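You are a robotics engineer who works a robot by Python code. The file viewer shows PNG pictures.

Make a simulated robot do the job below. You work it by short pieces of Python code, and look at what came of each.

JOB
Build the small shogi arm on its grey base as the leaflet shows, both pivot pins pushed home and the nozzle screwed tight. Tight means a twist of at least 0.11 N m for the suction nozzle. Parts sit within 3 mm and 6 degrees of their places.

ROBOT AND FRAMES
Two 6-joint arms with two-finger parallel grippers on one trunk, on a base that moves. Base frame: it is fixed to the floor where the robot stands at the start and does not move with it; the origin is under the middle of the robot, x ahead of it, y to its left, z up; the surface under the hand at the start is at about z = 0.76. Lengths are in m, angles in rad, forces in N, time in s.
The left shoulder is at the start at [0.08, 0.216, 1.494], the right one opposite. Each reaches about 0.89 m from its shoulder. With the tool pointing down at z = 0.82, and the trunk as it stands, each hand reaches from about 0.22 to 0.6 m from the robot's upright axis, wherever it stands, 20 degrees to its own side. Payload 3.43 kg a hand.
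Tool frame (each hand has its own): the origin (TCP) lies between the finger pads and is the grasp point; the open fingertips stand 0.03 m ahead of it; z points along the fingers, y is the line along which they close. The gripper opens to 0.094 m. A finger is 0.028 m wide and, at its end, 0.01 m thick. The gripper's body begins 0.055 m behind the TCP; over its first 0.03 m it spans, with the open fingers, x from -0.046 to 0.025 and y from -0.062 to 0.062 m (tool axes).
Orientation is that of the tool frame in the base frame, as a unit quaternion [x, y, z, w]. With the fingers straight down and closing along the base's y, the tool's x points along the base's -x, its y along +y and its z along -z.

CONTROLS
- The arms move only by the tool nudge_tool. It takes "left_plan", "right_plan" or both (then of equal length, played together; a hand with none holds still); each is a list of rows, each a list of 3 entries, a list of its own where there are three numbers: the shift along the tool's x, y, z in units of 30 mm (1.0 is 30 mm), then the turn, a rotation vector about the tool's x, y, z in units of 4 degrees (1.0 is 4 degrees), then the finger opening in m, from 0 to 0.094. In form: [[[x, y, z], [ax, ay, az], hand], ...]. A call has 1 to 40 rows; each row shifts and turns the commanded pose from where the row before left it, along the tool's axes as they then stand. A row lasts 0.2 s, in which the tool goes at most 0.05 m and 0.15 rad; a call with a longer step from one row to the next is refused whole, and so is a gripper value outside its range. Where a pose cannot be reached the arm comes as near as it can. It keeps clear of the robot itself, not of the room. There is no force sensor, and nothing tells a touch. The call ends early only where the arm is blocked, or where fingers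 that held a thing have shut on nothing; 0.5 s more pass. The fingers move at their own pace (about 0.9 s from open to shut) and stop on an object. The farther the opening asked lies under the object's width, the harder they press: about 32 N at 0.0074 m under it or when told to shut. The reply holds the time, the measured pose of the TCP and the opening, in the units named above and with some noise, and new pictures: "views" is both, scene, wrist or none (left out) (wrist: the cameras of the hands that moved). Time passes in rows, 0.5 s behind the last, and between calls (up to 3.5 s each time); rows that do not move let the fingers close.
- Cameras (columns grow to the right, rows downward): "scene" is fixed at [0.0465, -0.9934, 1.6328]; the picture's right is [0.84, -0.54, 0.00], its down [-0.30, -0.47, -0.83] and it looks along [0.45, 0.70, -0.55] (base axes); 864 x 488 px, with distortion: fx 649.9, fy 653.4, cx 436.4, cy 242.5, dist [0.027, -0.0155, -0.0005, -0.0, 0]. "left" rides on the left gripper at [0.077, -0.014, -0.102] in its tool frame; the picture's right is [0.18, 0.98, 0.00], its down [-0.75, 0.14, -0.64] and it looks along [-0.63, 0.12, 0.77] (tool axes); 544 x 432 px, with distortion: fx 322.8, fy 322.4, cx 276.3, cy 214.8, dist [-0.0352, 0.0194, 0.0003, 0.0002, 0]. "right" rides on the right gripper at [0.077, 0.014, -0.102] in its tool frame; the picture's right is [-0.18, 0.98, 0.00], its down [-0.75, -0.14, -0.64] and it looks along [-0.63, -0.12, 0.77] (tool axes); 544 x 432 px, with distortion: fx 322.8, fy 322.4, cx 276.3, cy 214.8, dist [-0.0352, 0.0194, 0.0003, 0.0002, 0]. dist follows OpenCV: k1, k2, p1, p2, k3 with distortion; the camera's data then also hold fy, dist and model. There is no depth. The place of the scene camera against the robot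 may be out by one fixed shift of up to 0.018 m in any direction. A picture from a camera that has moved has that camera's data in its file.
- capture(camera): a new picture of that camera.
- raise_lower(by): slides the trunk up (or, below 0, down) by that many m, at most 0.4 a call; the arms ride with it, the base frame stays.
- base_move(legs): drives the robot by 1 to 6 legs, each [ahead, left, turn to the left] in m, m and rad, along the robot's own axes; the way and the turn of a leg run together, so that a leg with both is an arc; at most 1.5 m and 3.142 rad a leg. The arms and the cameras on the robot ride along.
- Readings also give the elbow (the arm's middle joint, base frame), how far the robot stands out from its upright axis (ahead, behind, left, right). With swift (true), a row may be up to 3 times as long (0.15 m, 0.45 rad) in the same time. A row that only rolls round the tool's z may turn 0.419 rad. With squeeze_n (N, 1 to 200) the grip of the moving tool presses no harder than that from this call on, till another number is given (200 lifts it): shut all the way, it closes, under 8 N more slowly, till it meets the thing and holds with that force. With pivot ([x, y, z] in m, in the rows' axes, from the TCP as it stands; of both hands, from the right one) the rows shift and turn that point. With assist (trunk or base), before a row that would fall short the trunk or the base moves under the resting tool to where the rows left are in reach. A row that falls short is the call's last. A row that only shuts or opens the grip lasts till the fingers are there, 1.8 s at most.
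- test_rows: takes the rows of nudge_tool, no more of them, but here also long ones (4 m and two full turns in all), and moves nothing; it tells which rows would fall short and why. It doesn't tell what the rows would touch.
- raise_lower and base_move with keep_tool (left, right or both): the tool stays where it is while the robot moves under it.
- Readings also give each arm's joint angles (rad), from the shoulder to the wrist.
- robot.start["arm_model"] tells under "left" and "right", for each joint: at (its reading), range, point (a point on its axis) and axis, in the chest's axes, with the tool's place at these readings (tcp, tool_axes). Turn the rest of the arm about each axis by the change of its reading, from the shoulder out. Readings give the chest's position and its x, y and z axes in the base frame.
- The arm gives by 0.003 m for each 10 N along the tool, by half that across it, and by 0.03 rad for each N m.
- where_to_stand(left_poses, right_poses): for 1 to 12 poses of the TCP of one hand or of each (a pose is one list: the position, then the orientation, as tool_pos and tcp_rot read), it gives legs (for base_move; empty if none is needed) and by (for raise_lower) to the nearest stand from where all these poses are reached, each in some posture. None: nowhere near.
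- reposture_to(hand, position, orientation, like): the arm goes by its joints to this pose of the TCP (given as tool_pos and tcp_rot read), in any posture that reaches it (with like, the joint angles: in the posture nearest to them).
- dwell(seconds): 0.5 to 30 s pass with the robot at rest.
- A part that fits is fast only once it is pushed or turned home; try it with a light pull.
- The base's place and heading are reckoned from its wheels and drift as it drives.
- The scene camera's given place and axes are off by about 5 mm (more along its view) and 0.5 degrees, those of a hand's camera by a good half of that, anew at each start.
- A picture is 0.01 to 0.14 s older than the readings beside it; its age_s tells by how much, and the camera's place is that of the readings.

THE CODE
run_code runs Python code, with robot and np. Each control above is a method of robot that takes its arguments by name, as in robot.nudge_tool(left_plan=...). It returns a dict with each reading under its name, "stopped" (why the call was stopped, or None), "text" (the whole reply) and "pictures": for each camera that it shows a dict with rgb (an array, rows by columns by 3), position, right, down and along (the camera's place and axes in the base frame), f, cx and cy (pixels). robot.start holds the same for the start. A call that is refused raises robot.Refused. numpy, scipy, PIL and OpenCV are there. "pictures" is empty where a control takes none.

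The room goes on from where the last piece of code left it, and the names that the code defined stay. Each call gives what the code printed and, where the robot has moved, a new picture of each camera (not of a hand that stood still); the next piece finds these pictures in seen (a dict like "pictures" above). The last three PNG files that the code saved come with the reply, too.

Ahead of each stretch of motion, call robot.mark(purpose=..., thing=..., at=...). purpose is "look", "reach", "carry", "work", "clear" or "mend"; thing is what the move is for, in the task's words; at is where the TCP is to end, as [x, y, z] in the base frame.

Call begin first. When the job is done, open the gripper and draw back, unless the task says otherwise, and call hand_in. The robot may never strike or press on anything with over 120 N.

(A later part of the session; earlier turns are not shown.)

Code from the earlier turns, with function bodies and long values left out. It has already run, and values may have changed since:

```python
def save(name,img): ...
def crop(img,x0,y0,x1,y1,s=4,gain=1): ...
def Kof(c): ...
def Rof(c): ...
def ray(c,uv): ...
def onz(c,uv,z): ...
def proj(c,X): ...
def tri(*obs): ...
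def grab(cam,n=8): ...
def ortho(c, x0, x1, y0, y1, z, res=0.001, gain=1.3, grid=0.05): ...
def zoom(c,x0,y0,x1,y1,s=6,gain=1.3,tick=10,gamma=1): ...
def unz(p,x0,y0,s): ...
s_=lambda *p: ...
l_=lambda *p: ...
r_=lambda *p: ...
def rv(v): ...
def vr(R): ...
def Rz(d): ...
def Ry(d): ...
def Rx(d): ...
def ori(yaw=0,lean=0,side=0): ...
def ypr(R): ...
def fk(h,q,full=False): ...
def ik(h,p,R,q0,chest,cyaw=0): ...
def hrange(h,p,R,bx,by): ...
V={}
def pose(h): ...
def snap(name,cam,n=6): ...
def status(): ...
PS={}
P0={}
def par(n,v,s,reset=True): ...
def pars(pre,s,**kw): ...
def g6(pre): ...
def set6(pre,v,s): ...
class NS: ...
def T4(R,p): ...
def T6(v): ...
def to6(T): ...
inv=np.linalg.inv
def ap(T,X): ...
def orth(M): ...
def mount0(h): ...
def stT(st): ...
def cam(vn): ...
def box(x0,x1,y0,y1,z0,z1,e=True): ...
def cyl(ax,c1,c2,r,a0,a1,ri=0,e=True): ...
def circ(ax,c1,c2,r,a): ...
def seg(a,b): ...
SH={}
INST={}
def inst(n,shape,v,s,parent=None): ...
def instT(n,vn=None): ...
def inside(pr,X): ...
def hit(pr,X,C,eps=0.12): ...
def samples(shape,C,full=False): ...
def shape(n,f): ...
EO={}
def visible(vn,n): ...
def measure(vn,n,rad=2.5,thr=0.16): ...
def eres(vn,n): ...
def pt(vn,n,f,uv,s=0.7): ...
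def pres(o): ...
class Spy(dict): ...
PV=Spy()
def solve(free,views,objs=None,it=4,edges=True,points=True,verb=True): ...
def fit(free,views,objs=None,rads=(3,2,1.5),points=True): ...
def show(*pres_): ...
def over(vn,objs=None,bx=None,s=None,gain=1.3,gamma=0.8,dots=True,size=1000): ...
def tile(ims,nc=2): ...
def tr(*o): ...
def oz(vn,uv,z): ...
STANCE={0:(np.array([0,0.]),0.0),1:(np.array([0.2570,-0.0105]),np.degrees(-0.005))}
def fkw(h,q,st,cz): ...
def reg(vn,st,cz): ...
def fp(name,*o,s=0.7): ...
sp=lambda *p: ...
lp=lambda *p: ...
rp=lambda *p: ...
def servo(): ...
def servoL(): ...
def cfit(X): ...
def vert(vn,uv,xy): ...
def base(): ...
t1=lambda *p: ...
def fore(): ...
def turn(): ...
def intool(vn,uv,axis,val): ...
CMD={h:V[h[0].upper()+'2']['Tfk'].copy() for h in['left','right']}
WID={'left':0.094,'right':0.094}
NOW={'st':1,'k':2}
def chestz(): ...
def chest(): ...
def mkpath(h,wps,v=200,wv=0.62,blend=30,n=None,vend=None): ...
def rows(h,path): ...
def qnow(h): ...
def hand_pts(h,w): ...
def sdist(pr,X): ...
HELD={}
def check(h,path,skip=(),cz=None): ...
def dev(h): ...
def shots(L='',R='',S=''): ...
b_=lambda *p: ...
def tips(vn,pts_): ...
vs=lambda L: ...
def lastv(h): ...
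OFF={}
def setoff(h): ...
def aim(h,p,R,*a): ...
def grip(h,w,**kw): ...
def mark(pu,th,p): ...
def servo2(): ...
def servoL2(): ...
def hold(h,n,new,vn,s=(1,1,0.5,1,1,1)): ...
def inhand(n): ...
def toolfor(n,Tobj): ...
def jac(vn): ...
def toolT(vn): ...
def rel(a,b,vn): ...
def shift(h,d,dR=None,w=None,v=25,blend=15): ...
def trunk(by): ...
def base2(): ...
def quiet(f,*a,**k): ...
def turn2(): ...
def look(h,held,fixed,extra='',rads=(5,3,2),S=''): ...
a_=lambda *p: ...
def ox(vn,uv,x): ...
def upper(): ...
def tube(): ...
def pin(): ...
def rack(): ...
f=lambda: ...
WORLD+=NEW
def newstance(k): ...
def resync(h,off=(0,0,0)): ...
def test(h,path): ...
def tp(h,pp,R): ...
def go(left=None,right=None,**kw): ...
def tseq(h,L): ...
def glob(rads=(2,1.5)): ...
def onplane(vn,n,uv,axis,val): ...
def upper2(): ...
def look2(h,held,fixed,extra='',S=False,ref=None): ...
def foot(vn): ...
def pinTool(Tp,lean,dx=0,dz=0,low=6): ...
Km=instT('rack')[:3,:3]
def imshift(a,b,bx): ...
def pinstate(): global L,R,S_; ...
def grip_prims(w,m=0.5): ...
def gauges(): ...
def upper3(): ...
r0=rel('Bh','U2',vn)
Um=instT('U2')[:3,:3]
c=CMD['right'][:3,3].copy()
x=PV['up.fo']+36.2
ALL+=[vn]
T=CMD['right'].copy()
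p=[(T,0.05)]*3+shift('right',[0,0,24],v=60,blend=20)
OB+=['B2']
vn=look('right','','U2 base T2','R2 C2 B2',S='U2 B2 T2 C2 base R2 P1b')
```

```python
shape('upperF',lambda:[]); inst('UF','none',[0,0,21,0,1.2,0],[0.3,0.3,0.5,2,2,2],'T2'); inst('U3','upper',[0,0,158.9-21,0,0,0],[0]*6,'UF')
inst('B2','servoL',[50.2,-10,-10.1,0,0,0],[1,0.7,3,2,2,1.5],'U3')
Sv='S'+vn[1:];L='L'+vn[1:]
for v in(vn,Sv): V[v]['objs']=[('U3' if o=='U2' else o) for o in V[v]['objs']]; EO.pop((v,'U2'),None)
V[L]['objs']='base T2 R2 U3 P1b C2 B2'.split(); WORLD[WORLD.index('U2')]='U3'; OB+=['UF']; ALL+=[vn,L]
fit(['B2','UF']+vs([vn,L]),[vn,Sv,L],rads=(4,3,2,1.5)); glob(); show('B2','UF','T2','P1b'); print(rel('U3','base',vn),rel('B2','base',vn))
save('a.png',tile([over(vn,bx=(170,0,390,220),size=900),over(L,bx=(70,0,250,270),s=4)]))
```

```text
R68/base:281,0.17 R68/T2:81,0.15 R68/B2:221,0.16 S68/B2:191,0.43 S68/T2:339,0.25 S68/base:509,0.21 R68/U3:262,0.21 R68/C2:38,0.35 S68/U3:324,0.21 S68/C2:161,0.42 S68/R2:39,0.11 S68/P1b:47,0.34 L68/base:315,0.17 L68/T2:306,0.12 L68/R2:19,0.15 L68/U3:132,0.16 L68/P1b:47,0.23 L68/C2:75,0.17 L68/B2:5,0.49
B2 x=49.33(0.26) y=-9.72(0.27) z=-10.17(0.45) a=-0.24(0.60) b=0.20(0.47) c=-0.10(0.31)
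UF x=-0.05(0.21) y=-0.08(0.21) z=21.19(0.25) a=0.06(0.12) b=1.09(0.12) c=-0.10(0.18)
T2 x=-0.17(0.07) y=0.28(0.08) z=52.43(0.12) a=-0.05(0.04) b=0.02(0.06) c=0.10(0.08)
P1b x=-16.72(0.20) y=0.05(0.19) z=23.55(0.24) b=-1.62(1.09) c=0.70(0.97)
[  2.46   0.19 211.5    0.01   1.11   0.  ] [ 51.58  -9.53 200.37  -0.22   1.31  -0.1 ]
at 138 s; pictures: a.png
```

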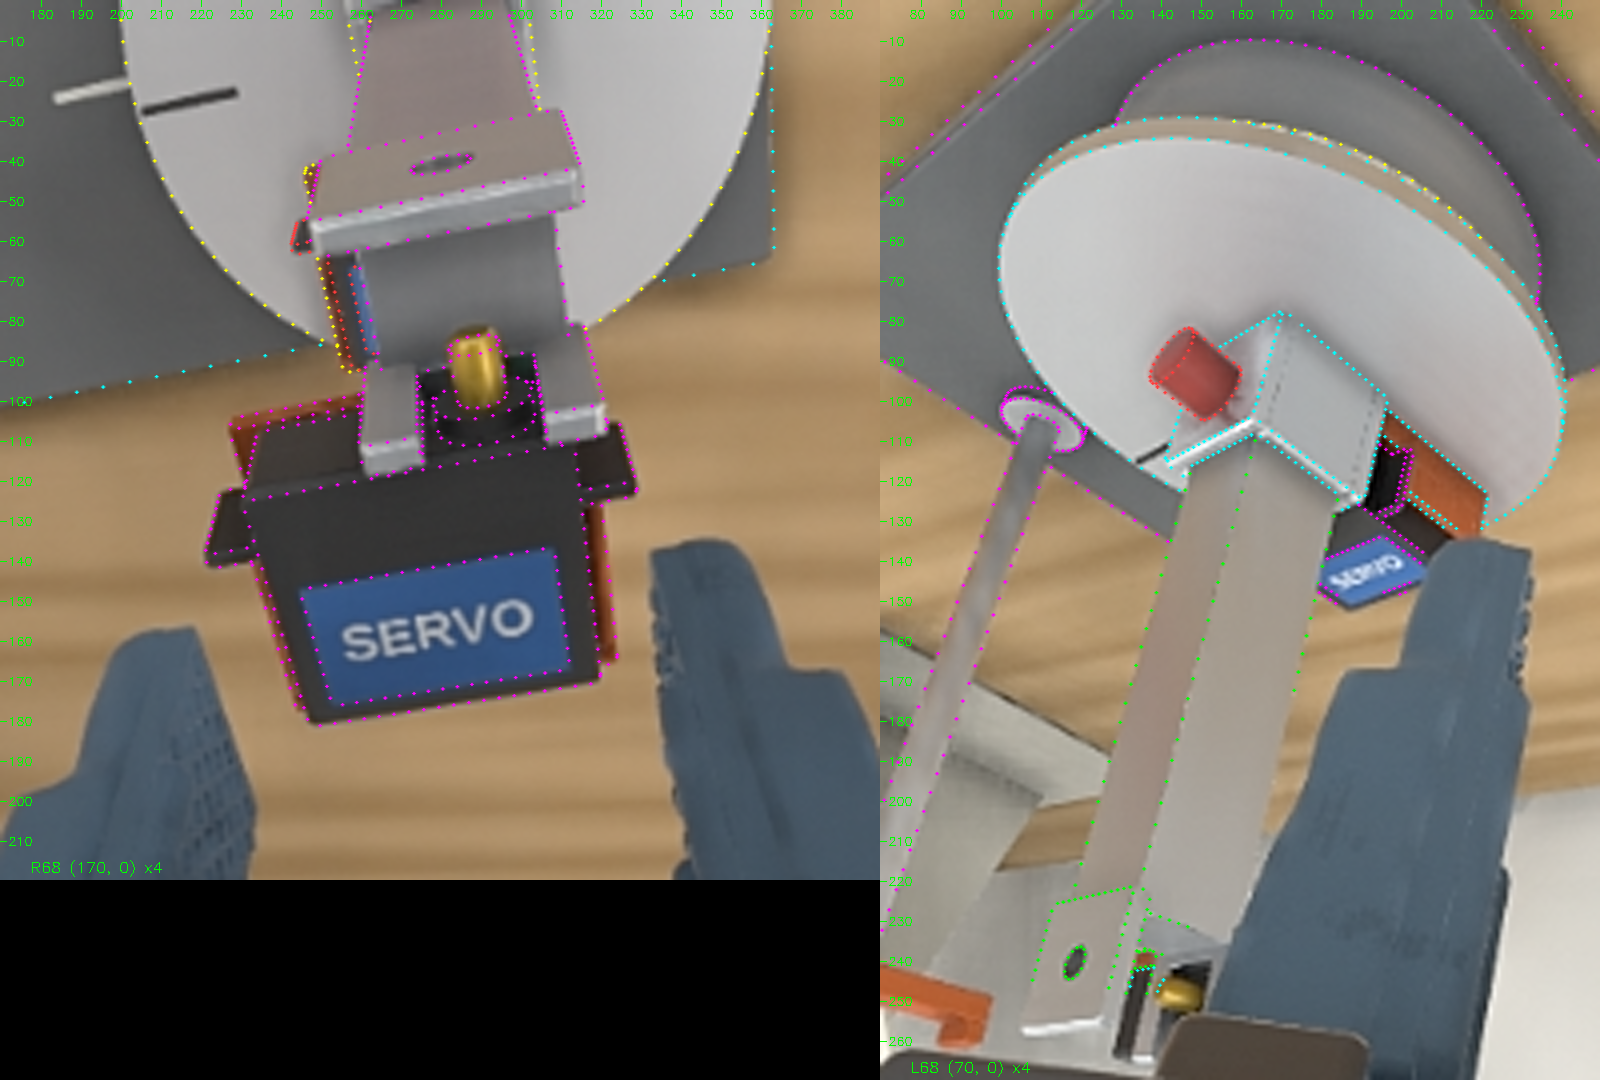

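```python
print([onplane(v,'fore',uv,0,-10) for v,uv in(('R6',(92,179.5)),('R7',(69.5,181)),('R8',(66.5,185)))],onplane('L0','fore',lp(311,126),0,10),onplane('R0','fore',rp(1252,112),0,10))
pars('fa',2,py=0.5,pz=9.7,pr=(3.2,0.5),sl=(3.6,1),sz=(13.5,1.5))
def fore2():
    s=NS('fa');x=s.w/2
    return fore()+[circ('x',s.py,s.pz,s.pr,-x),seg((x,s.py-s.sl,0),(x,s.py-s.sl,s.sz)),seg((x,s.py+s.sl,0),(x,s.py+s.sl,s.sz)),seg((x,s.py-s.sl,s.sz),(x,s.py+s.sl,s.sz))]
shape('fore',fore2); PV['fa.py']=onplane('R6','fore',(92,179.5),0,-10)[1]; glob(rads=(2.5,2,1.5)); show('fore','fa','table')
save('a.png',tile([over('R6',['fore'],bx=(50,150,130,250),s=7),over('L0',['fore'],bx=(60,35,150,80),s=8)]))
setoff('left'); print(OFF['left'][0]); OFF['left']=(np.array([0.5,-0.8,-1.3]),np.eye(3)); OFF['right']=(np.array([0.3,-1.6,1.2]),Rz(-0.3))
gF=ap(instT('fore'),[0,PV['fa.py']-58,32.5]); yF=PV['fore.c']-90
Tg=pinTool(instT('P2'),22,-8,14)
pr_=mkpath('right',[([735,100,1030],),([700,-60,1005],ori(3,8),0.04),([590,-270,870],ori(0,20)),aim('right',Tg[:3,3],Tg[:3,:3],0.034,110)],blend=35); check('right',pr_)
pl_=mkpath('left',[([560,290,930],ori(20,10)),([542,200,870],ori(80,0)),aim('left',gF+[0,0,32],ori(yF),0.046)],wv=0.68,blend=35); check('left',pl_)
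T2_=pinTool(instT('P2'),22)
print(test('left',pl_),test('right',pr_+[(T2_,0.03),(pinTool(instT('P2'),22,-24),0.03)]))
```

```text
[array([-10.  ,  -1.34,   9.08]), array([-10.  ,  -1.99,   9.88]), array([-10.  ,  -1.6 ,   9.84])] [10.   -2.83  7.67] [10.   -1.24  7.69]
fore x=545.84(0.34) y=125.37(0.38) c=182.36(0.08)
fa w=19.73(0.13) h=19.18(0.14) y0=-216.85(0.42) y1=46.00(0.00) sy=33.49(0.18) sr=2.28(0.09) sh=14.37(0.22) hy=-202.14(0.46) hr=5.11(0.27) pz=9.28(0.24) pr=3.21(0.13) py=-1.83(0.21) sl=3.78(0.29) sz=13.21(0.95)
table z=761.43(0.38)
[-0.0984 -1.0449 -1.1593]
right 19 rows; joint margin 0.11 at (row,j) (5, 6) dq 0.17 q [ 0.37 -0.24  0.    1.71  0.16 -1.12 -0.43] near: {('fing', 'U3'): (15.6, 1), ('fing', 'B2'): (14.5, 0), ('fing', 'base'): (22.2, 4), ('fing', 'rack'): (7.1, 17), ('fing', 'P2'): (9.1, 18), ('fing', 'table'): (19.1, 18)}
left 19 rows; joint margin 0.26 at (row,j) (0, 6) dq 0.17 q [-0.06 -0.16  0.    1.72  0.   -1.56  1.68] near: {('fing', 'fore'): (18.9, 18)}
every row is in reach every row is in reach
at 138 s; pictures: scene, a.png
```

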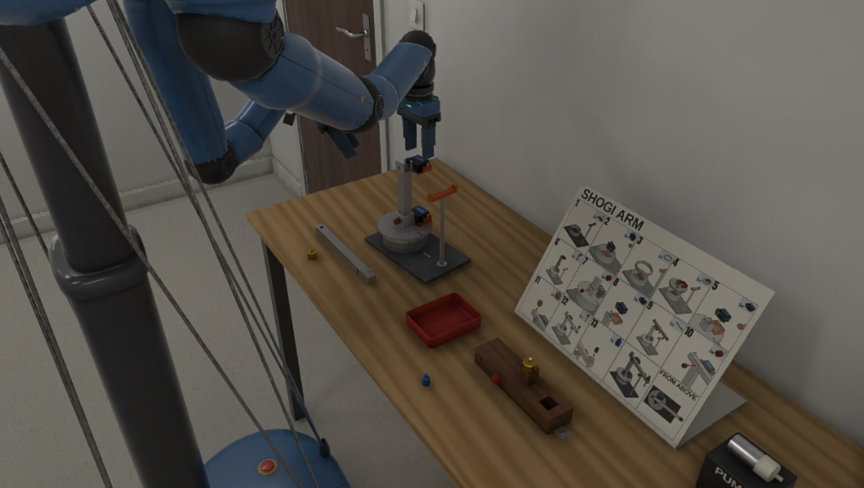

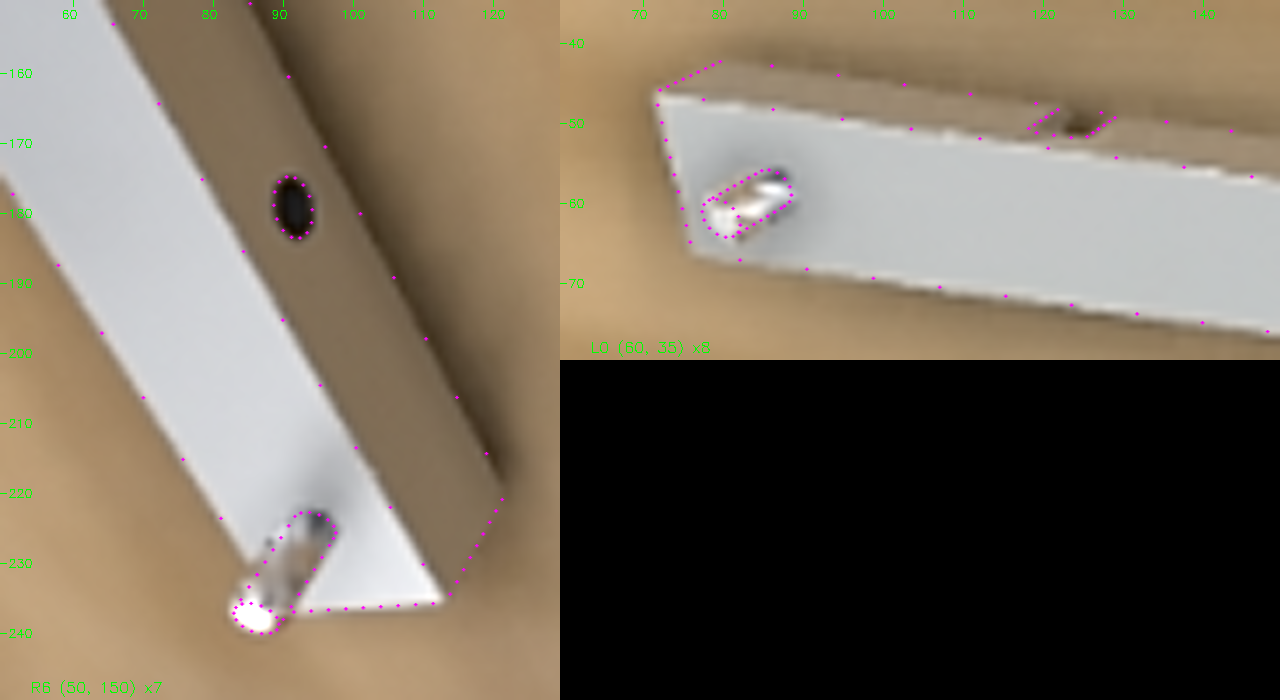

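```python
pl_=mkpath('left',[([560,290,935],ori(20,10)),([543,200,885],ori(80,0)),aim('left',gF+[0,0,70],ori(yF),0.05)],wv=0.68,blend=35); check('left',pl_)
mark('reach','forearm',gF); go(pl_,pr_)
L,R,S_=shots('fore base T2 R2 W P1b U3','rack P2 tube','')
for v in(L,R):
    for k in 'xyz': PS['v'+v+'.'+k]=0.8
fit(vs([L,R]),[L,R],rads=(6,4,2)); ALL+=[L,R]; glob(); show('fore','fa','W','wt','P2','v'+L,'v'+R,'P1b')
save('a.png',tile([over(L,bx=(0,0,544,310),s=2),over(R,bx=(200,100,380,240),s=4)]))
```

```text
left 19 rows; joint margin 0.25 at (row,j) (14, 6) dq 0.17 q [-0.06 -0.17  0.    1.85  0.   -1.68  1.68] near: {}
t 142.6 left cmd [543.9 184.3 862.6] [92.4 -0.   0. ] fk-cmd [-1.6 -0.5  2. ] [-0.12 -0.19  0.32] rd-cmd [ 1.4 -1.4  0.5] [-0.08 -0.24  0.4 ] w 0.0496 cz 1.4325
t 142.6 right cmd [ 566.8 -321.7  813.6] [ 0.7 22.   0. ] fk-cmd [-3.7  1.3 -1.3] [-0.27  0.    0.26] rd-cmd [-1.2  1.4 -1.7] [-0.29 -0.01  0.22] w 0.0347 cz 1.4325
shots 69
L69/fore:80,0.33 L69/base:53,0.44 L69/T2:64,0.11 L69/P1b:8,0.06 R69/rack:146,0.08 R69/P2:46,0.25
fore x=545.86(0.34) y=125.40(0.38) c=182.36(0.08)
fa w=19.77(0.11) h=19.17(0.14) y0=-216.84(0.42) y1=46.00(0.00) sy=33.48(0.18) sr=2.28(0.09) sh=14.36(0.22) hy=-202.15(0.46) hr=5.12(0.27) pz=9.29(0.24) pr=3.21(0.13) py=-1.83(0.20) sl=3.78(0.29) sz=13.24(0.95)
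W x=475.29(0.46) y=243.89(0.42)
wt R=11.87(0.17) h=17.63(0.48) r=3.26(0.13)
P2 x=-28.32(0.12) y=29.96(0.11) z=21.35(0.11)
vL69 x=0.26(0.37) y=0.19(0.38) z=-0.39(0.32) a=0.02(0.08) b=-0.03(0.07) c=-0.01(0.06)
vR69 x=0.37(0.31) y=-0.10(0.24) z=0.16(0.20) a=0.01(0.05) b=-0.02(0.07) c=-0.02(0.07)
P1b x=-16.72(0.18) y=0.02(0.18) z=23.57(0.23) b=-1.80(1.06) c=0.62(0.98)
at 143 s; pictures: scene, right, left, a.png
```

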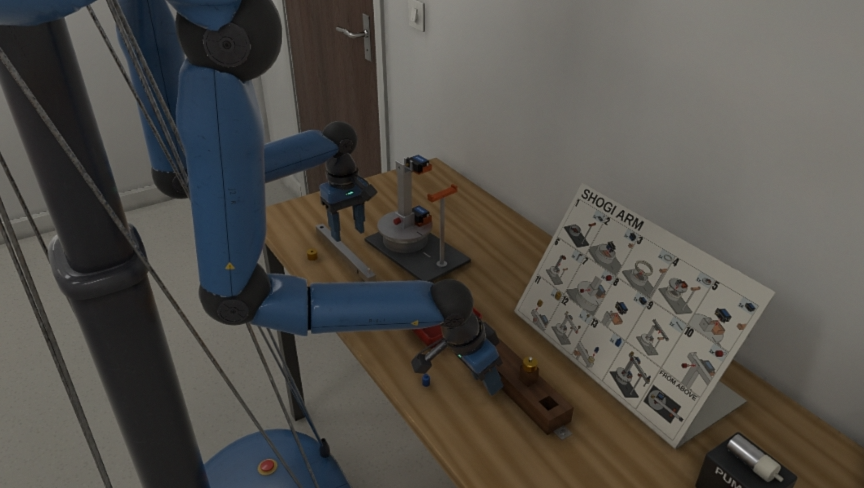

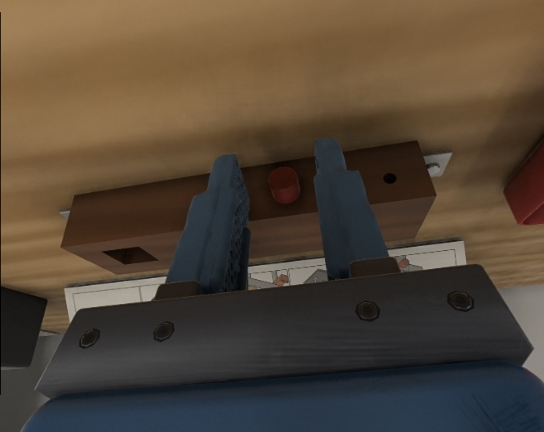

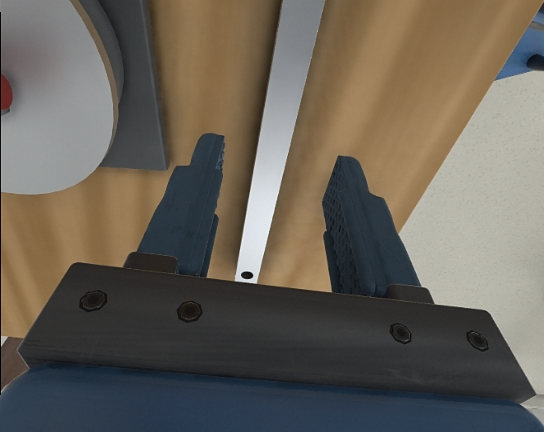

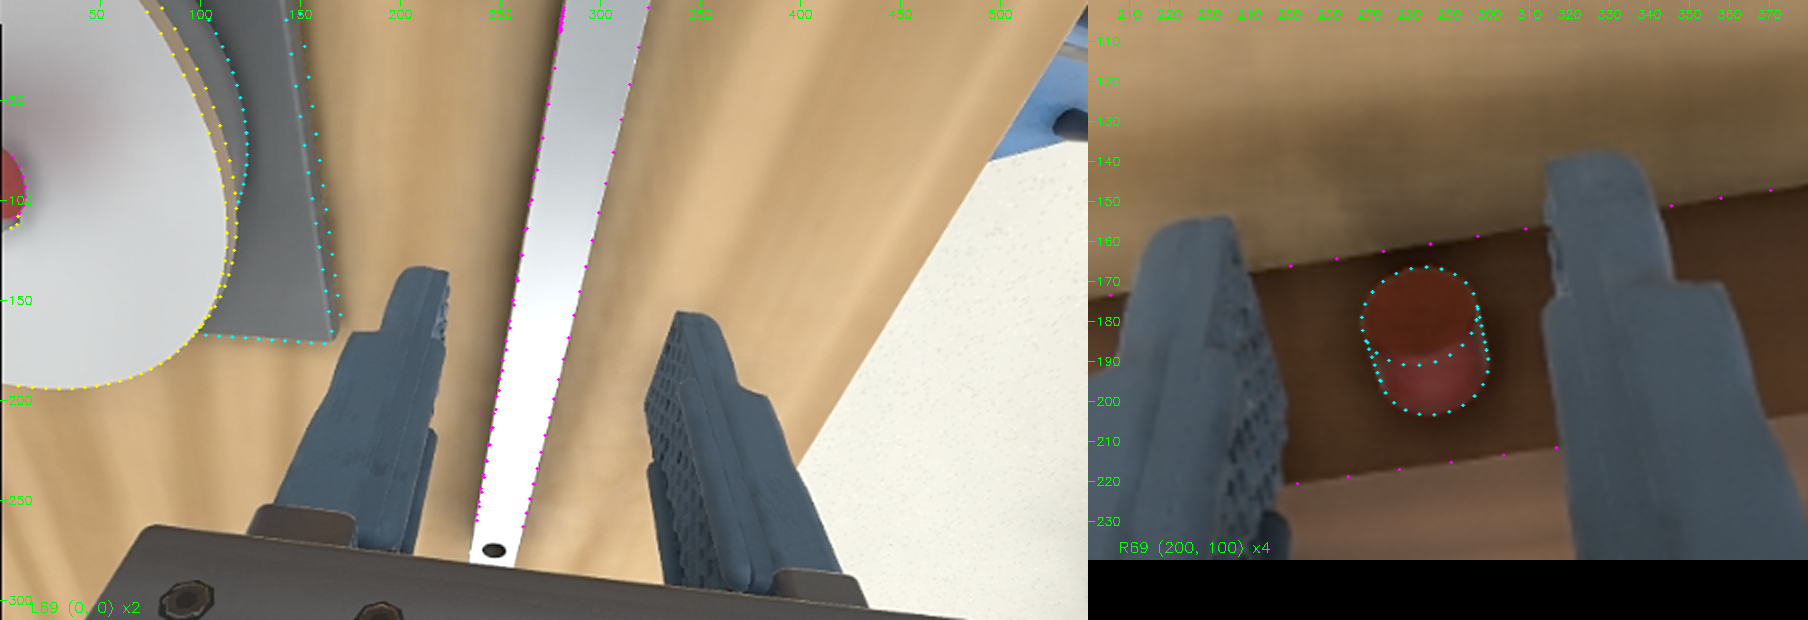

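```python
print(onplane(L,'fore',(246.7,275),2,PV['fa.h']))
setoff('left');setoff('right')
gF=ap(instT('fore'),[0,PV['fa.py']-58,32.8]); Tg=pinTool(instT('P2'),22,0.3,0,6.5)
pl_=mkpath('left',[aim('left',gF+[0,0,25],ori(yF),0.044),aim('left',gF,ori(yF),0.034)],v=80,blend=25); check('left',pl_)
pr_=mkpath('right',[aim('right',Tg[:3,3],Tg[:3,:3],0.024)],v=35,blend=25,n=len(pl_)); check('right',pr_)
mark('reach','forearm',gF); go(pl_,pr_)
def both(Lo,Ro,fixed,S=''):
    L,R,S_=shots(Lo,Ro,S)
    for v in(L,R):
        for k in 'xyz': PS['v'+v+'.'+k]=0.8
    fit(vs([L,R]),[L,R],fixed.split(),rads=(5,3,2,1.5)); show('v'+L,'v'+R); return L,R,S_
L,R,S_=both('fore base T2 R2 W P1b','rack P2 tube','fore base T2 R2 rack P2')
print(to6(inv(instT('fore'))@toolT(L)),to6(inv(instT('P2'))@toolT(R)),to6(inv(instT('P2'))@Tg))
```

```text
[  -0.08 -203.03   19.17]
left 6 rows; joint margin 0.34 at (row,j) (0, 6) dq 0.05 q [-0.06 -0.15  0.    1.61 -0.   -1.47  1.67] near: {('fing', 'fore'): (6.6, 5), ('fing', 'table'): (1.4, 5)}
right 6 rows; joint margin 0.86 at (row,j) (0, 4) dq 0.02 q [ 0.36 -0.21  0.    1.63  0.16 -1.08 -0.43] near: {('fing', 'table'): (4.2, 5), ('fing', 'rack'): (-0.7, 5), ('fing', 'P2'): (2.9, 5)}
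t 144.3 left cmd [543.1 185.3 793. ] [92.1  0.1  0.2] fk-cmd [-1.2 -0.   1.6] [-0.19 -0.07  0.2 ] rd-cmd [0.2 0.4 1.1] [-0.17  0.02  0.16] w 0.0341 cz 1.4325
t 144.3 right cmd [ 576.5 -321.6  798.9] [ 0.7 22.   0.3] fk-cmd [-2.5  2.3 -0.2] [-0.14 -0.27  0.19] rd-cmd [-0.2  3.2 -1.9] [-0.07 -0.23  0.14] w 0.024 cz 1.4325
shots 70
L70/fore:58,0.29 L70/base:61,0.30 L70/T2:17,0.32 L70/R2:3,0.67 R70/rack:127,0.07 R70/P2:47,0.25
vL70 x=0.33(0.07) y=-0.41(0.23) z=-0.39(0.13) a=-0.00(0.08) b=0.03(0.07) c=-0.02(0.06)
vR70 x=-0.90(0.13) y=-0.04(0.09) z=-0.48(0.09) a=0.01(0.04) b=0.01(0.07) c=-0.04(0.06)
[  -0.4569  -59.7352   32.4734 -179.9165    0.1799  -89.8595] [ -24.3641    1.0832   15.6014 -179.9073   22.2521 -179.9022] [ -24.3442    0.       15.1438  180.       22.     -180.    ]
at 144 s; pictures: scene, right, left
```

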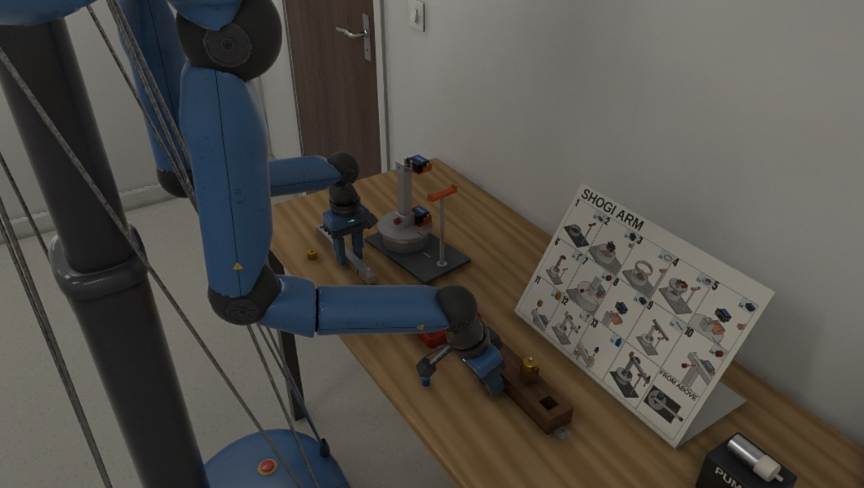

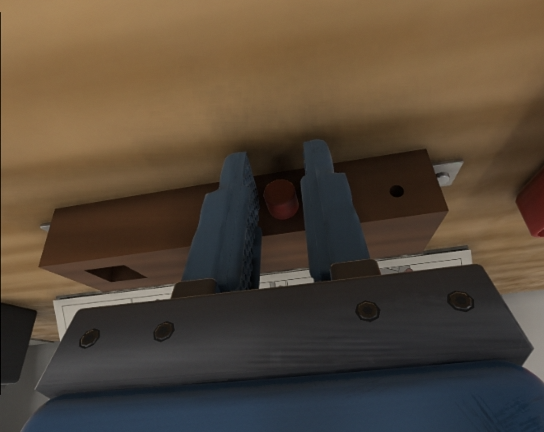

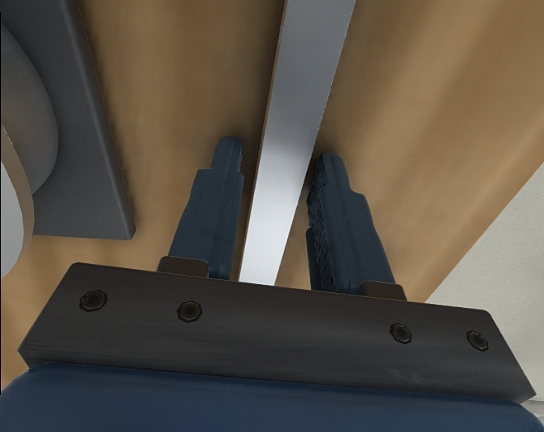

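```python
ALL+=[L,R]
T=CMD['right'].copy();T[:3,3]+=Km@[0,-1.0,-0.3]
go([(CMD['left'].copy(),0.028),(CMD['left'].copy(),0.0)],[(T,0.021),(T,0.0)],squeeze_n=17)
L,R,S_=both('base T2 R2','rack tube','base T2 R2 rack'); L1,R1=L,R
hold('left','fore','Fh',L,(1,0.3,0.3,0.15,0.3,1)); hold('right','P2','Qh',R,(0.4,0.7,0.4,0,1,1)); V[L]['objs'].append('Fh');V[R]['objs'].append('Qh'); fit(['Fh','Qh'],[L,R],['Fh','Qh']); print(to6(inhand('Fh')),to6(inhand('Qh')),ap(inv(inhand('Qh')),[-14,0,29]))
pr_=shift('right',Km@[-24,0,0],v=35,blend=20); pl_=shift('left',[0,0,14],v=22,blend=20)
mark('carry','forearm',[701,119,1025]); go(pl_,pr_)
L,R,S_=both('base T2 R2 Fh','rack tube Qh','base T2 R2 rack',S='Fh')
print('pin px',imshift(R1,R,(271,183,285,218))); PS['Fh.a']=2;PS['Fh.z']=1; fit(['Fh'],[L,S_],['Fh']); print(to6(inhand('Fh')))
save('a.png',tile([over(R,bx=(230,130,330,240),s=5,gain=2.2),over(S_,size=700,gain=1.8)]))
```

```text
t 145.7 left cmd [543.1 185.3 793. ] [92.1  0.1  0.2] fk-cmd [-1.3 -0.   1.9] [-0.18 -0.01  0.25] rd-cmd [ 1.6 -1.2  1.1] [-0.25 -0.23  0.32] w 0.0198 cz 1.4325
t 145.7 right cmd [ 576.5 -322.6  798.6] [ 0.7 22.   0.3] fk-cmd [-3.4  1.9 -0.8] [-0.08 -0.11  0.17] rd-cmd [-1.6  2.2 -2. ] [-0.07 -0.12  0.14] w 0.0134 cz 1.4325
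shots 71
L71/base:70,0.52 L71/T2:19,0.20 L71/R2:3,0.30 R71/rack:126,0.06
vL71 x=0.35(0.24) y=-0.35(0.34) z=0.68(0.35) a=0.02(0.08) b=-0.02(0.07) c=-0.03(0.07)
vR71 x=0.08(0.14) y=-0.03(0.15) z=-0.07(0.10) a=0.01(0.05) b=-0.01(0.08) c=-0.01(0.07)
L71/Fh:38,0.44 R71/Qh:11,0.16
[  59.7638   -0.3374   33.8856 -179.7732    0.0525  -89.583 ] [ -16.9775    0.0424   23.081  -179.797   -22.0326 -179.8562] [-0.5396 -0.0201 -6.6038]
t 147.0 left cmd [543.1 185.3 807. ] [92.1  0.1  0.2] fk-cmd [-2.   0.4  1.3] [-0.24 -0.01  0.2 ] rd-cmd [-0.5  1.1  0.6] [-0.42 -0.07  0.33] w 0.0198 cz 1.4325
t 147.0 right cmd [ 552.5 -323.   798.6] [ 0.7 22.   0.3] fk-cmd [-4.1  2.3 -0.9] [ 0.02 -0.19  0.17] rd-cmd [-1.4  1.9 -0.5] [-0.09 -0.23  0.25] w 0.0134 cz 1.4325
shots 72
L72/base:65,0.47 L72/T2:37,0.12 L72/R2:1,0.86 R72/rack:97,0.09
vL72 x=0.25(0.23) y=-0.18(0.35) z=0.84(0.37) a=0.03(0.07) b=-0.01(0.07) c=-0.03(0.07)
vR72 x=0.49(0.18) y=-0.60(0.17) z=0.50(0.13) a=-0.07(0.05) b=-0.01(0.08) c=0.02(0.07)
pin px [0.89 1.34]
L72/Fh:36,0.41 S72/Fh:126,0.25
[  59.7495   -0.3897   33.2892 -179.8011    0.3453  -89.7097]
at 147 s; pictures: scene, right, left, a.png
```

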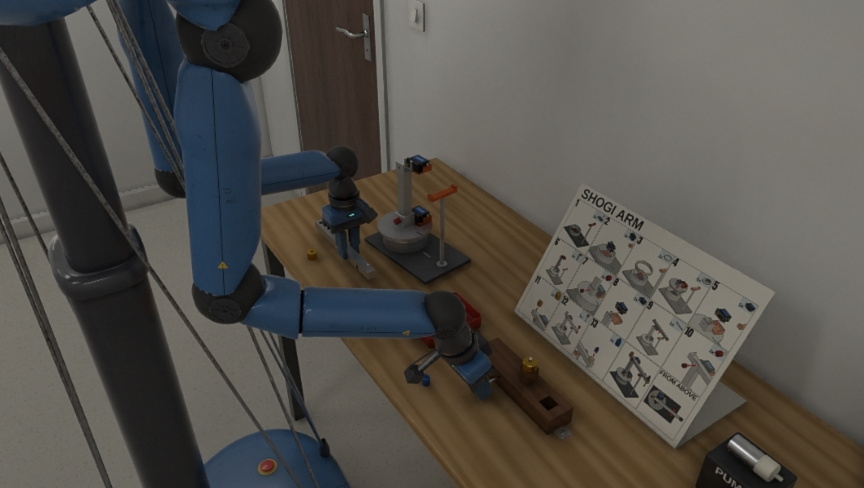

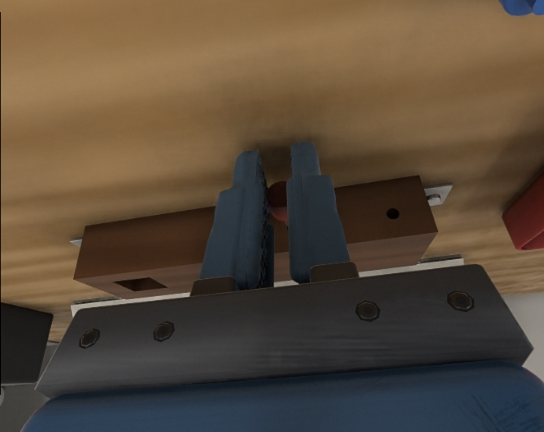

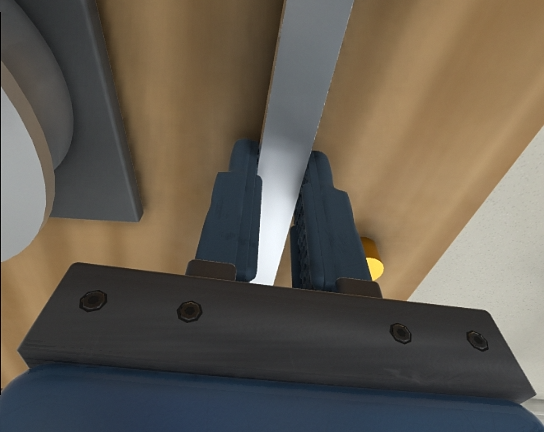

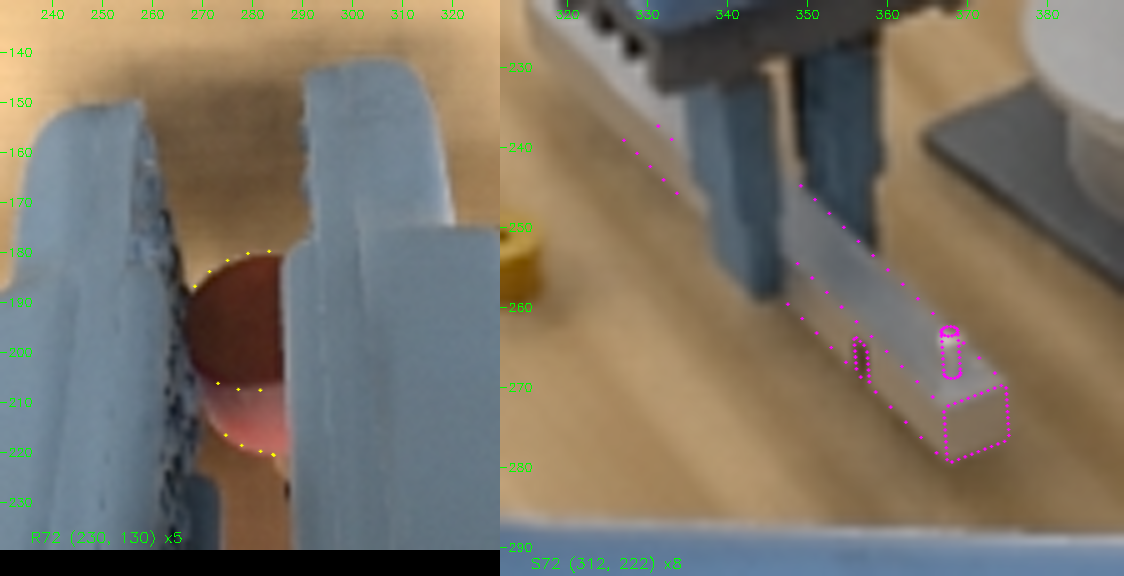

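```python
PS['Fh.a']=0.3;PS['Fh.z']=0.5; P0['Fh.z']=0.7; fit(['Fh'],[L,S_],['Fh']); fit(['Qh'],[R],['Qh'])
Bm=instT('base')[:3,:3]; top=ap(instT('U3'),[0,0,11.6])
Tg=toolfor('Fh',T4(Bm,top+[0,0,6])@T6([0,-PV['fa.py'],0,0,0,0])); g=Tg[:3,3]; print(g,ypr(Tg[:3,:3]))
mark('carry','forearm',g); trunk(0.075)
OFF['left']=(np.array([0.5,-0.8,-1.3]),np.eye(3))
pl_=mkpath('left',[([548,180,975],Ry(-2)@ori(80)),([575,165,1032],Ry(-5)@ori(50)),([650,135,1034],Ry(-5)@ori(-25)),(g+[-5,0,8],Ry(-1)@ori(-78)),aim('left',g,Tg[:3,:3],None,40)],wv=0.66,blend=35); check('left',pl_)
pr_=mkpath('right',[([560,-200,940],ori(10,27)),([575,-10,985],ori(25,33))],v=130,blend=40); pr_=[(CMD['right'].copy(),0.0)]*(len(pl_)-len(pr_))+pr_; check('right',pr_)
print(robot.test_rows(left_plan=rows('left',pl_),right_plan=rows('right',pr_))['text'])
def pair(pl,pr):
    ch=chest();C=Rz(STANCE[NOW['st']][1]);q={h:qnow(h) for h in CMD};best=(1e9,)
    from scipy.spatial import cKDTree
    for i in range(max(len(pl),len(pr))):
        S={}
        for h,pp in(('left',pl),('right',pr)):
            T,w=pp[min(i,len(pp)-1)];q[h],e,mg=ik(h,T[:3,3]/1000,T[:3,:3],q[h],ch,STANCE[NOW['st']][1]);pts=(fk(h,q[h],True)[2]@C.T+ch)*1000
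            X=ap(T,np.concatenate(hand_pts(h,w)))
            if h in HELD: X=np.r_[X,ap(T@HELD[h][1],samples(HELD[h][0],np.array([500,400,300.])))]
            S[h]=[(X,0),(np.r_[np.linspace(pts[1],pts[3],10),np.linspace(pts[3],pts[4],5),np.linspace(pts[4],pts[5],12)],52)]
        for a,(X,r) in enumerate(S['left']):
            for b,(Y,s) in enumerate(S['right']): best=min(best,(round(cKDTree(X).query(Y)[0].min()-r-s,1),i,a,b))
    print('arms apart',best)
pair(pl_,pr_)
```

```text
L72/Fh:36,0.43 S72/Fh:132,0.23
R72/Qh:13,0.28
[ 700.803   119.193  1023.7159] [-82.1195  -0.1438   0.2156]
t 148.5 left cmd [543.1 185.3 882. ] [92.1  0.1  0.2] fk-cmd [-0.7  0.3  0.9] [-0.25 -0.18  0.31] rd-cmd [ 0.2  2.2 -0.6] [-0.34  0.02  0.16] w 0.0198 cz 1.5075
t 148.5 right cmd [ 552.5 -323.   873.6] [ 0.7 22.   0.3] fk-cmd [-3.3  1.3 -0.6] [-0.05 -0.24  0.16] rd-cmd [-2.1  1.  -0.6] [-0.09 -0.23  0.25] w 0.0134 cz 1.5075
left 27 rows; joint margin 0.11 at (row,j) (8, 6) dq 0.13 q [-0.18  0.31  0.    1.55 -0.   -1.85 -1.24] near: {('load', 'U3'): (3.9, 26), ('load', 'B2'): (7.8, 26), ('fing', 'U3'): (20.7, 20), ('fing', 'B2'): (14.2, 26), ('load', 'base'): (26.5, 26)}
right 27 rows; joint margin 0.60 at (row,j) (20, 4) dq 0.09 q [-0.65 -0.2   0.    1.92 -0.12 -1.16  0.22] near: {}
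every row is in reach
arms apart (np.float64(84.9), 26, 1, 0)
at 148 s; pictures: scene, right, left
```

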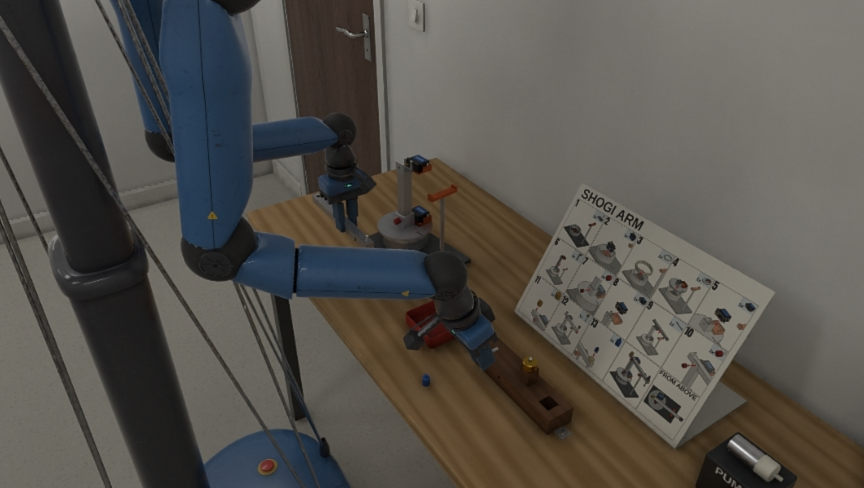

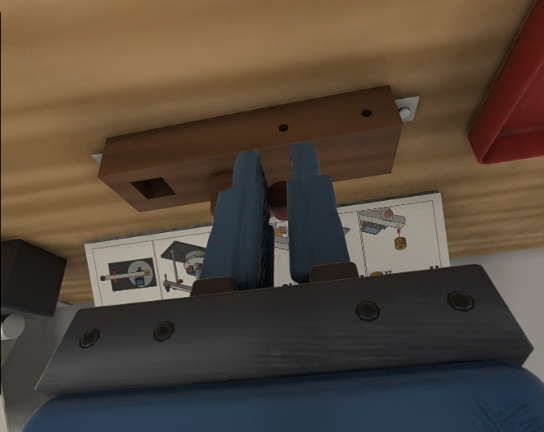

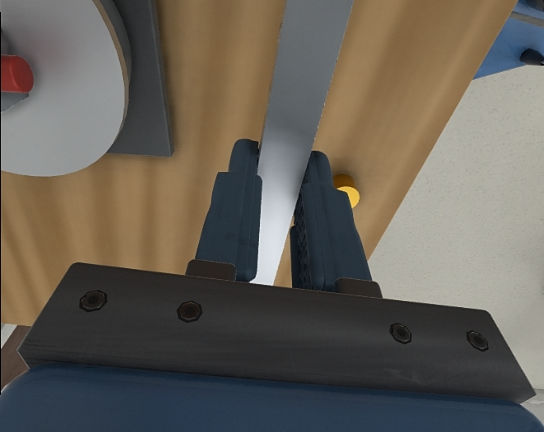

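```python
mark('carry','forearm',pl_); go(pl_,pr_)
PS['Fh.y']=0.6
L,R,S_=look2('left','Fh','U3 base T2 B2 C2 P1b','R2 Qh',S=True)
def pivot(vn): return ap(inv(instT('U3'))@instT('Fh',vn),[0,PV['fa.py'],0]).round(2)
print('pivot bottom in fork',pivot(L),'in base',rel('Fh','base',L))
save('a.png',tile([over(L,bx=(150,0,480,290),s=3),over(R,bx=(330,100,520,280),s=4)]))
```

```text
t 154.3 left cmd [ 701.3  118.4 1022.4] [-82.1  -0.1   0.2] fk-cmd [-2.   2.2  2.2] [-0.21 -0.06  0.52] rd-cmd [0.7 1.2 2.4] [-0.24 -0.06  0.56] w 0.0198 cz 1.5075
t 154.3 right cmd [575. -10. 985.] [25. 33.  0.] fk-cmd [-3.5  2.1  0.3] [ 0.11 -0.14  0.27] rd-cmd [-1.8  2.5 -1.3] [0.19 0.04 0.37] w 0.0134 cz 1.5075
shots 73
L73/U3:109,0.26 L73/base:79,0.32 L73/T2:48,0.18 L73/B2:130,0.16 R73/U3:272,0.16 R73/base:318,0.37 R73/T2:335,0.17 R73/B2:90,0.31 R73/C2:142,0.38 R73/P1b:47,0.24 L73/Fh:36,0.51 S73/Fh:181,0.21 S73/U3:8,0.19 S73/base:473,0.23 S73/T2:253,0.22 S73/B2:7,0.80 S73/C2:144,0.39 S73/P1b:16,0.19
vL73 x=0.90(0.10) y=0.20(0.07) z=0.13(0.18) a=-0.00(0.04) b=-0.05(0.04) c=0.02(0.06)
vR73 x=-0.35(0.26) y=-0.84(0.20) z=-0.65(0.21) a=0.01(0.04) b=0.05(0.05) c=-0.03(0.06)
tool [ 701.4  120.8 1024.2] true-cmd [0.1 2.4 1.7]
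Fh x=-0.37(0.11) y=-0.11(0.42) z=0.83(0.34) a=-0.07(0.15) b=0.04(0.27) c=0.04(0.15)
rel U3 [ 0.4   3.11 17.89 -0.21 -1.16  0.35]
pivot bottom in fork [ 0.41  1.28 17.9 ] in base [  3.23   3.28 229.52  -0.18  -0.03   0.34]
at 154 s; pictures: scene, right, left, a.png
```

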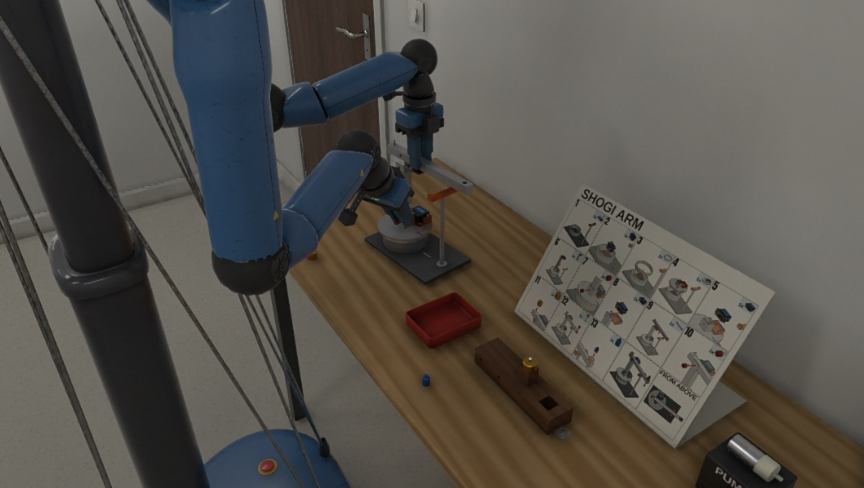

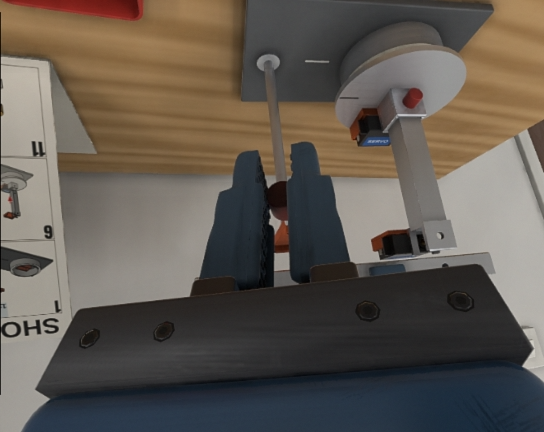

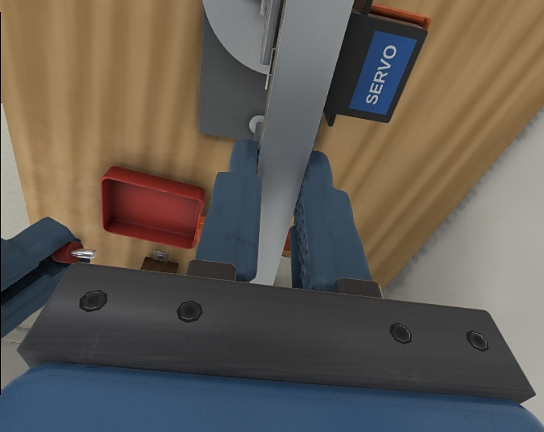

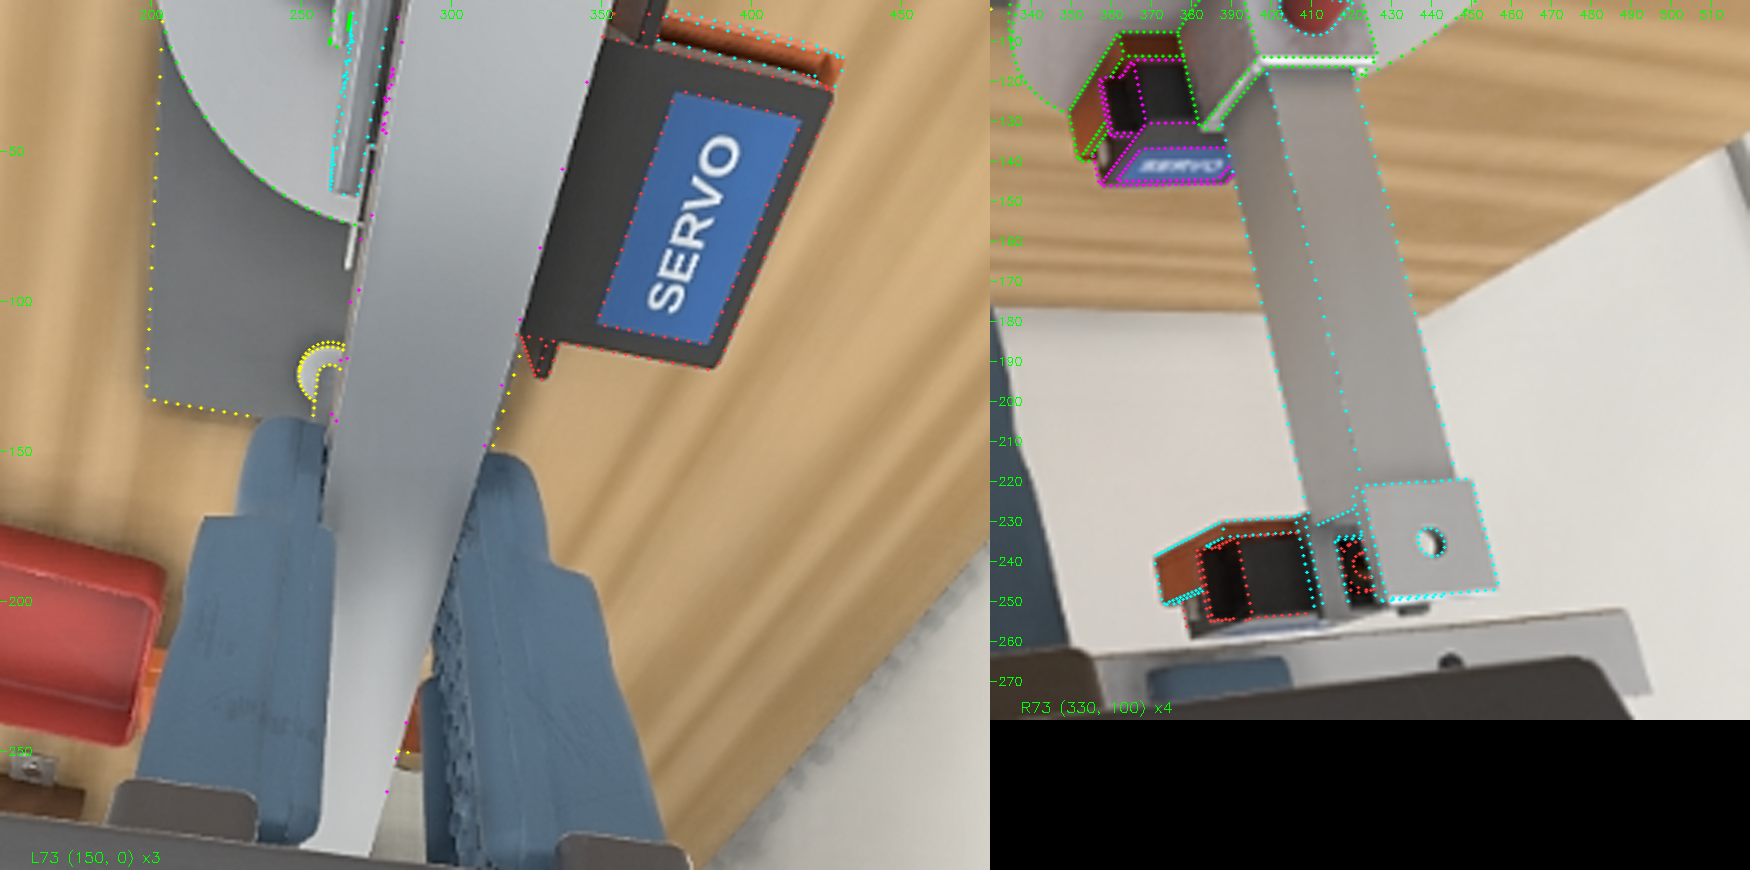

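```python
import inspect
print(L,R,S_, V[L]['objs'], V[R]['objs'], V[S_]['objs'])
save('a.png',over(L,V[L]['objs'])); save('b.png',over(R,V[R]['objs'])); save('c.png',over(S_,V[S_]['objs']))
print(pivot(L),pivot(R)); print({k:round(v,2) for k,v in PV.items() if k.startswith('fa.') or k.startswith('ua.') or k.startswith('UF') or k.startswith('U3') or k.startswith('B2')})
print(SH['fore']()); print(SH[INST['U3'][0]]()); print(SH[INST['B2'][0]]()); print(rel('B2','U3',L))
```

```text
L73 R73 S73 ['Fh', 'U3', 'base', 'T2', 'B2', 'C2', 'P1b', 'R2', 'Qh'] ['Fh', 'U3', 'base', 'T2', 'B2', 'C2', 'P1b', 'R2', 'Qh'] ['Fh', 'U3', 'base', 'T2', 'B2', 'C2', 'P1b', 'R2', 'Qh']
[ 0.41  1.28 17.9 ] [ 0.41  1.28 17.9 ]
{'fa.w': np.float64(19.77), 'fa.h': np.float64(19.17), 'fa.y0': np.float64(-216.84), 'fa.y1': 46.0, 'fa.sy': np.float64(33.48), 'fa.sr': np.float64(2.28), 'fa.sh': np.float64(14.36), 'fa.hy': np.float64(-202.15), 'fa.hr': np.float64(5.12), 'fa.pz': np.float64(9.29), 'fa.pr': np.float64(3.21), 'B2.x': np.float64(49.35), 'B2.y': np.float64(-9.71), 'B2.z': np.float64(-10.3), 'B2.a': np.float64(-0.2), 'B2.b': np.float64(0.17), 'B2.c': np.float64(-0.04), 'UF.x': np.float64(-0.05), 'UF.y': np.float64(-0.08), 'UF.z': np.float64(21.32), 'UF.a': np.float64(0.07), 'UF.b': np.float64(1.12), 'UF.c': np.float64(-0.11), 'U3.x': 0.0, 'U3.y': 0.0, 'U3.z': 137.9, 'U3.a': 0.0, 'U3.b': 0.0, 'U3.c': 0.0, 'fa.py': np.float64(-1.83), 'fa.sl': np.float64(3.78), 'fa.sz': np.float64(13.24)}
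[('b', array([  -9.883 , -216.8446,    0.    ]), array([ 9.883 , 46.    , 19.1746]), True), ('c', [0, 1, 2], (0, np.float64(33.481097083606684), np.float64(2.2835999383074683), np.float64(19.17459790903369), np.float64(33.53719951867481), 0), True), ('o', [0, 1, 2], (0, np.float64(-202.14843633375582), np.float64(5.118687517689716), np.float64(19.17459790903369), np.float64(19.17459790903369), 0), True), ('o', [1, 2, 0], (np.float64(-1.834910520308214), np.float64(9.289961316982398), np.float64(3.20728140999005), np.float64(-9.883003503396274), np.float64(-9.883003503396274), 0), True), ('l', array([ 9.883 , -5.6187,  0.    ]), array([ 9.883 , -5.6187, 13.2382]), True), ('l', array([9.883 , 1.9489, 0.    ]), array([ 9.883 ,  1.9489, 13.2382]), True), ('l', array([ 9.883 , -5.6187, 13.2382]), array([ 9.883 ,  1.9489, 13.2382]), True)]
[('b', array([ -11.9339,  -11.9339, -152.0911]), array([ 11.9339,  11.9339, -10.3421]), True), ('b', array([-14.2034, -13.9149, -13.8816]), array([-10.4288,  13.9149,  11.6893]), True), ('o', [1, 2, 0], (0, 0, np.float64(3.220397023862443), np.float64(-14.203422624226945), np.float64(-14.203422624226945), 0), True), ('b', array([ 14.4095, -33.2092, -14.058 ]), array([ 53.786 ,  13.2732, -10.1727]), True), ('b', array([ 50.9729, -33.2092, -10.1727]), array([53.786 , 13.2732, -0.8437]), True), ('o', [1, 2, 0], (0, np.float64(-135.31676061166812), np.float64(3.3619288953451845), np.float64(-11.933860697242967), np.float64(-11.933860697242967), 0), True), ('b', array([ 10.4288,  -7.2225, -13.8816]), array([14.2034,  7.2225, -7.4519]), True), ('b', array([ 10.4288, -13.9149, -13.8816]), array([14.2034, -7.2225, 11.6893]), True), ('b', array([ 25.5096, -33.2092, -10.1727]), array([ 50.9729, -30.3414,  -0.8437]), True), ('b', array([ 10.4288,   7.2225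, -13.8816]), array([14.2034, 13.9149, 11.6893]), True), ('b', array([ 25.5096,  10.4053, -10.1727]), array([50.9729, 13.2732, -0.8437]), True)]
[('b', array([-33.8962, -19.9247,   0.    ]), array([ 0.    , 19.9247, 19.7938]), True), ('b', array([-27.2908, -26.7436,   1.1175]), array([-25.3603,  26.7436,  18.6763]), True), ('c', [1, 2, 0], (np.float64(10.008041136463467), np.float64(9.896895002271625), np.float64(5.9914350712882944), np.float64(-37.19602098340916), np.float64(-33.89622869148491), 0), True), ('c', [1, 2, 0], (np.float64(10.008041136463467), np.float64(9.896895002271625), np.float64(3.008595506422442), np.float64(-43.56688010458954), np.float64(-37.19602098340916), 0), True), ('l', array([-21.1163, -16.0421,  19.9938]), array([ -2.9697, -16.0421,  19.9938]), True), ('l', array([ -2.9697, -16.0421,  19.9938]), array([-2.9697, 16.0421, 19.9938]), True), ('l', array([-2.9697, 16.0421, 19.9938]), array([-21.1163,  16.0421,  19.9938]), True), ('l', array([-21.1163,  16.0421,  19.9938]), array([-21.1163, -16.0421,  19.9938]), True)]
[ 49.35  -9.71 -10.3   -0.2    0.17  -0.04]
at 154 s; pictures: a.png, b.png, c.png
```

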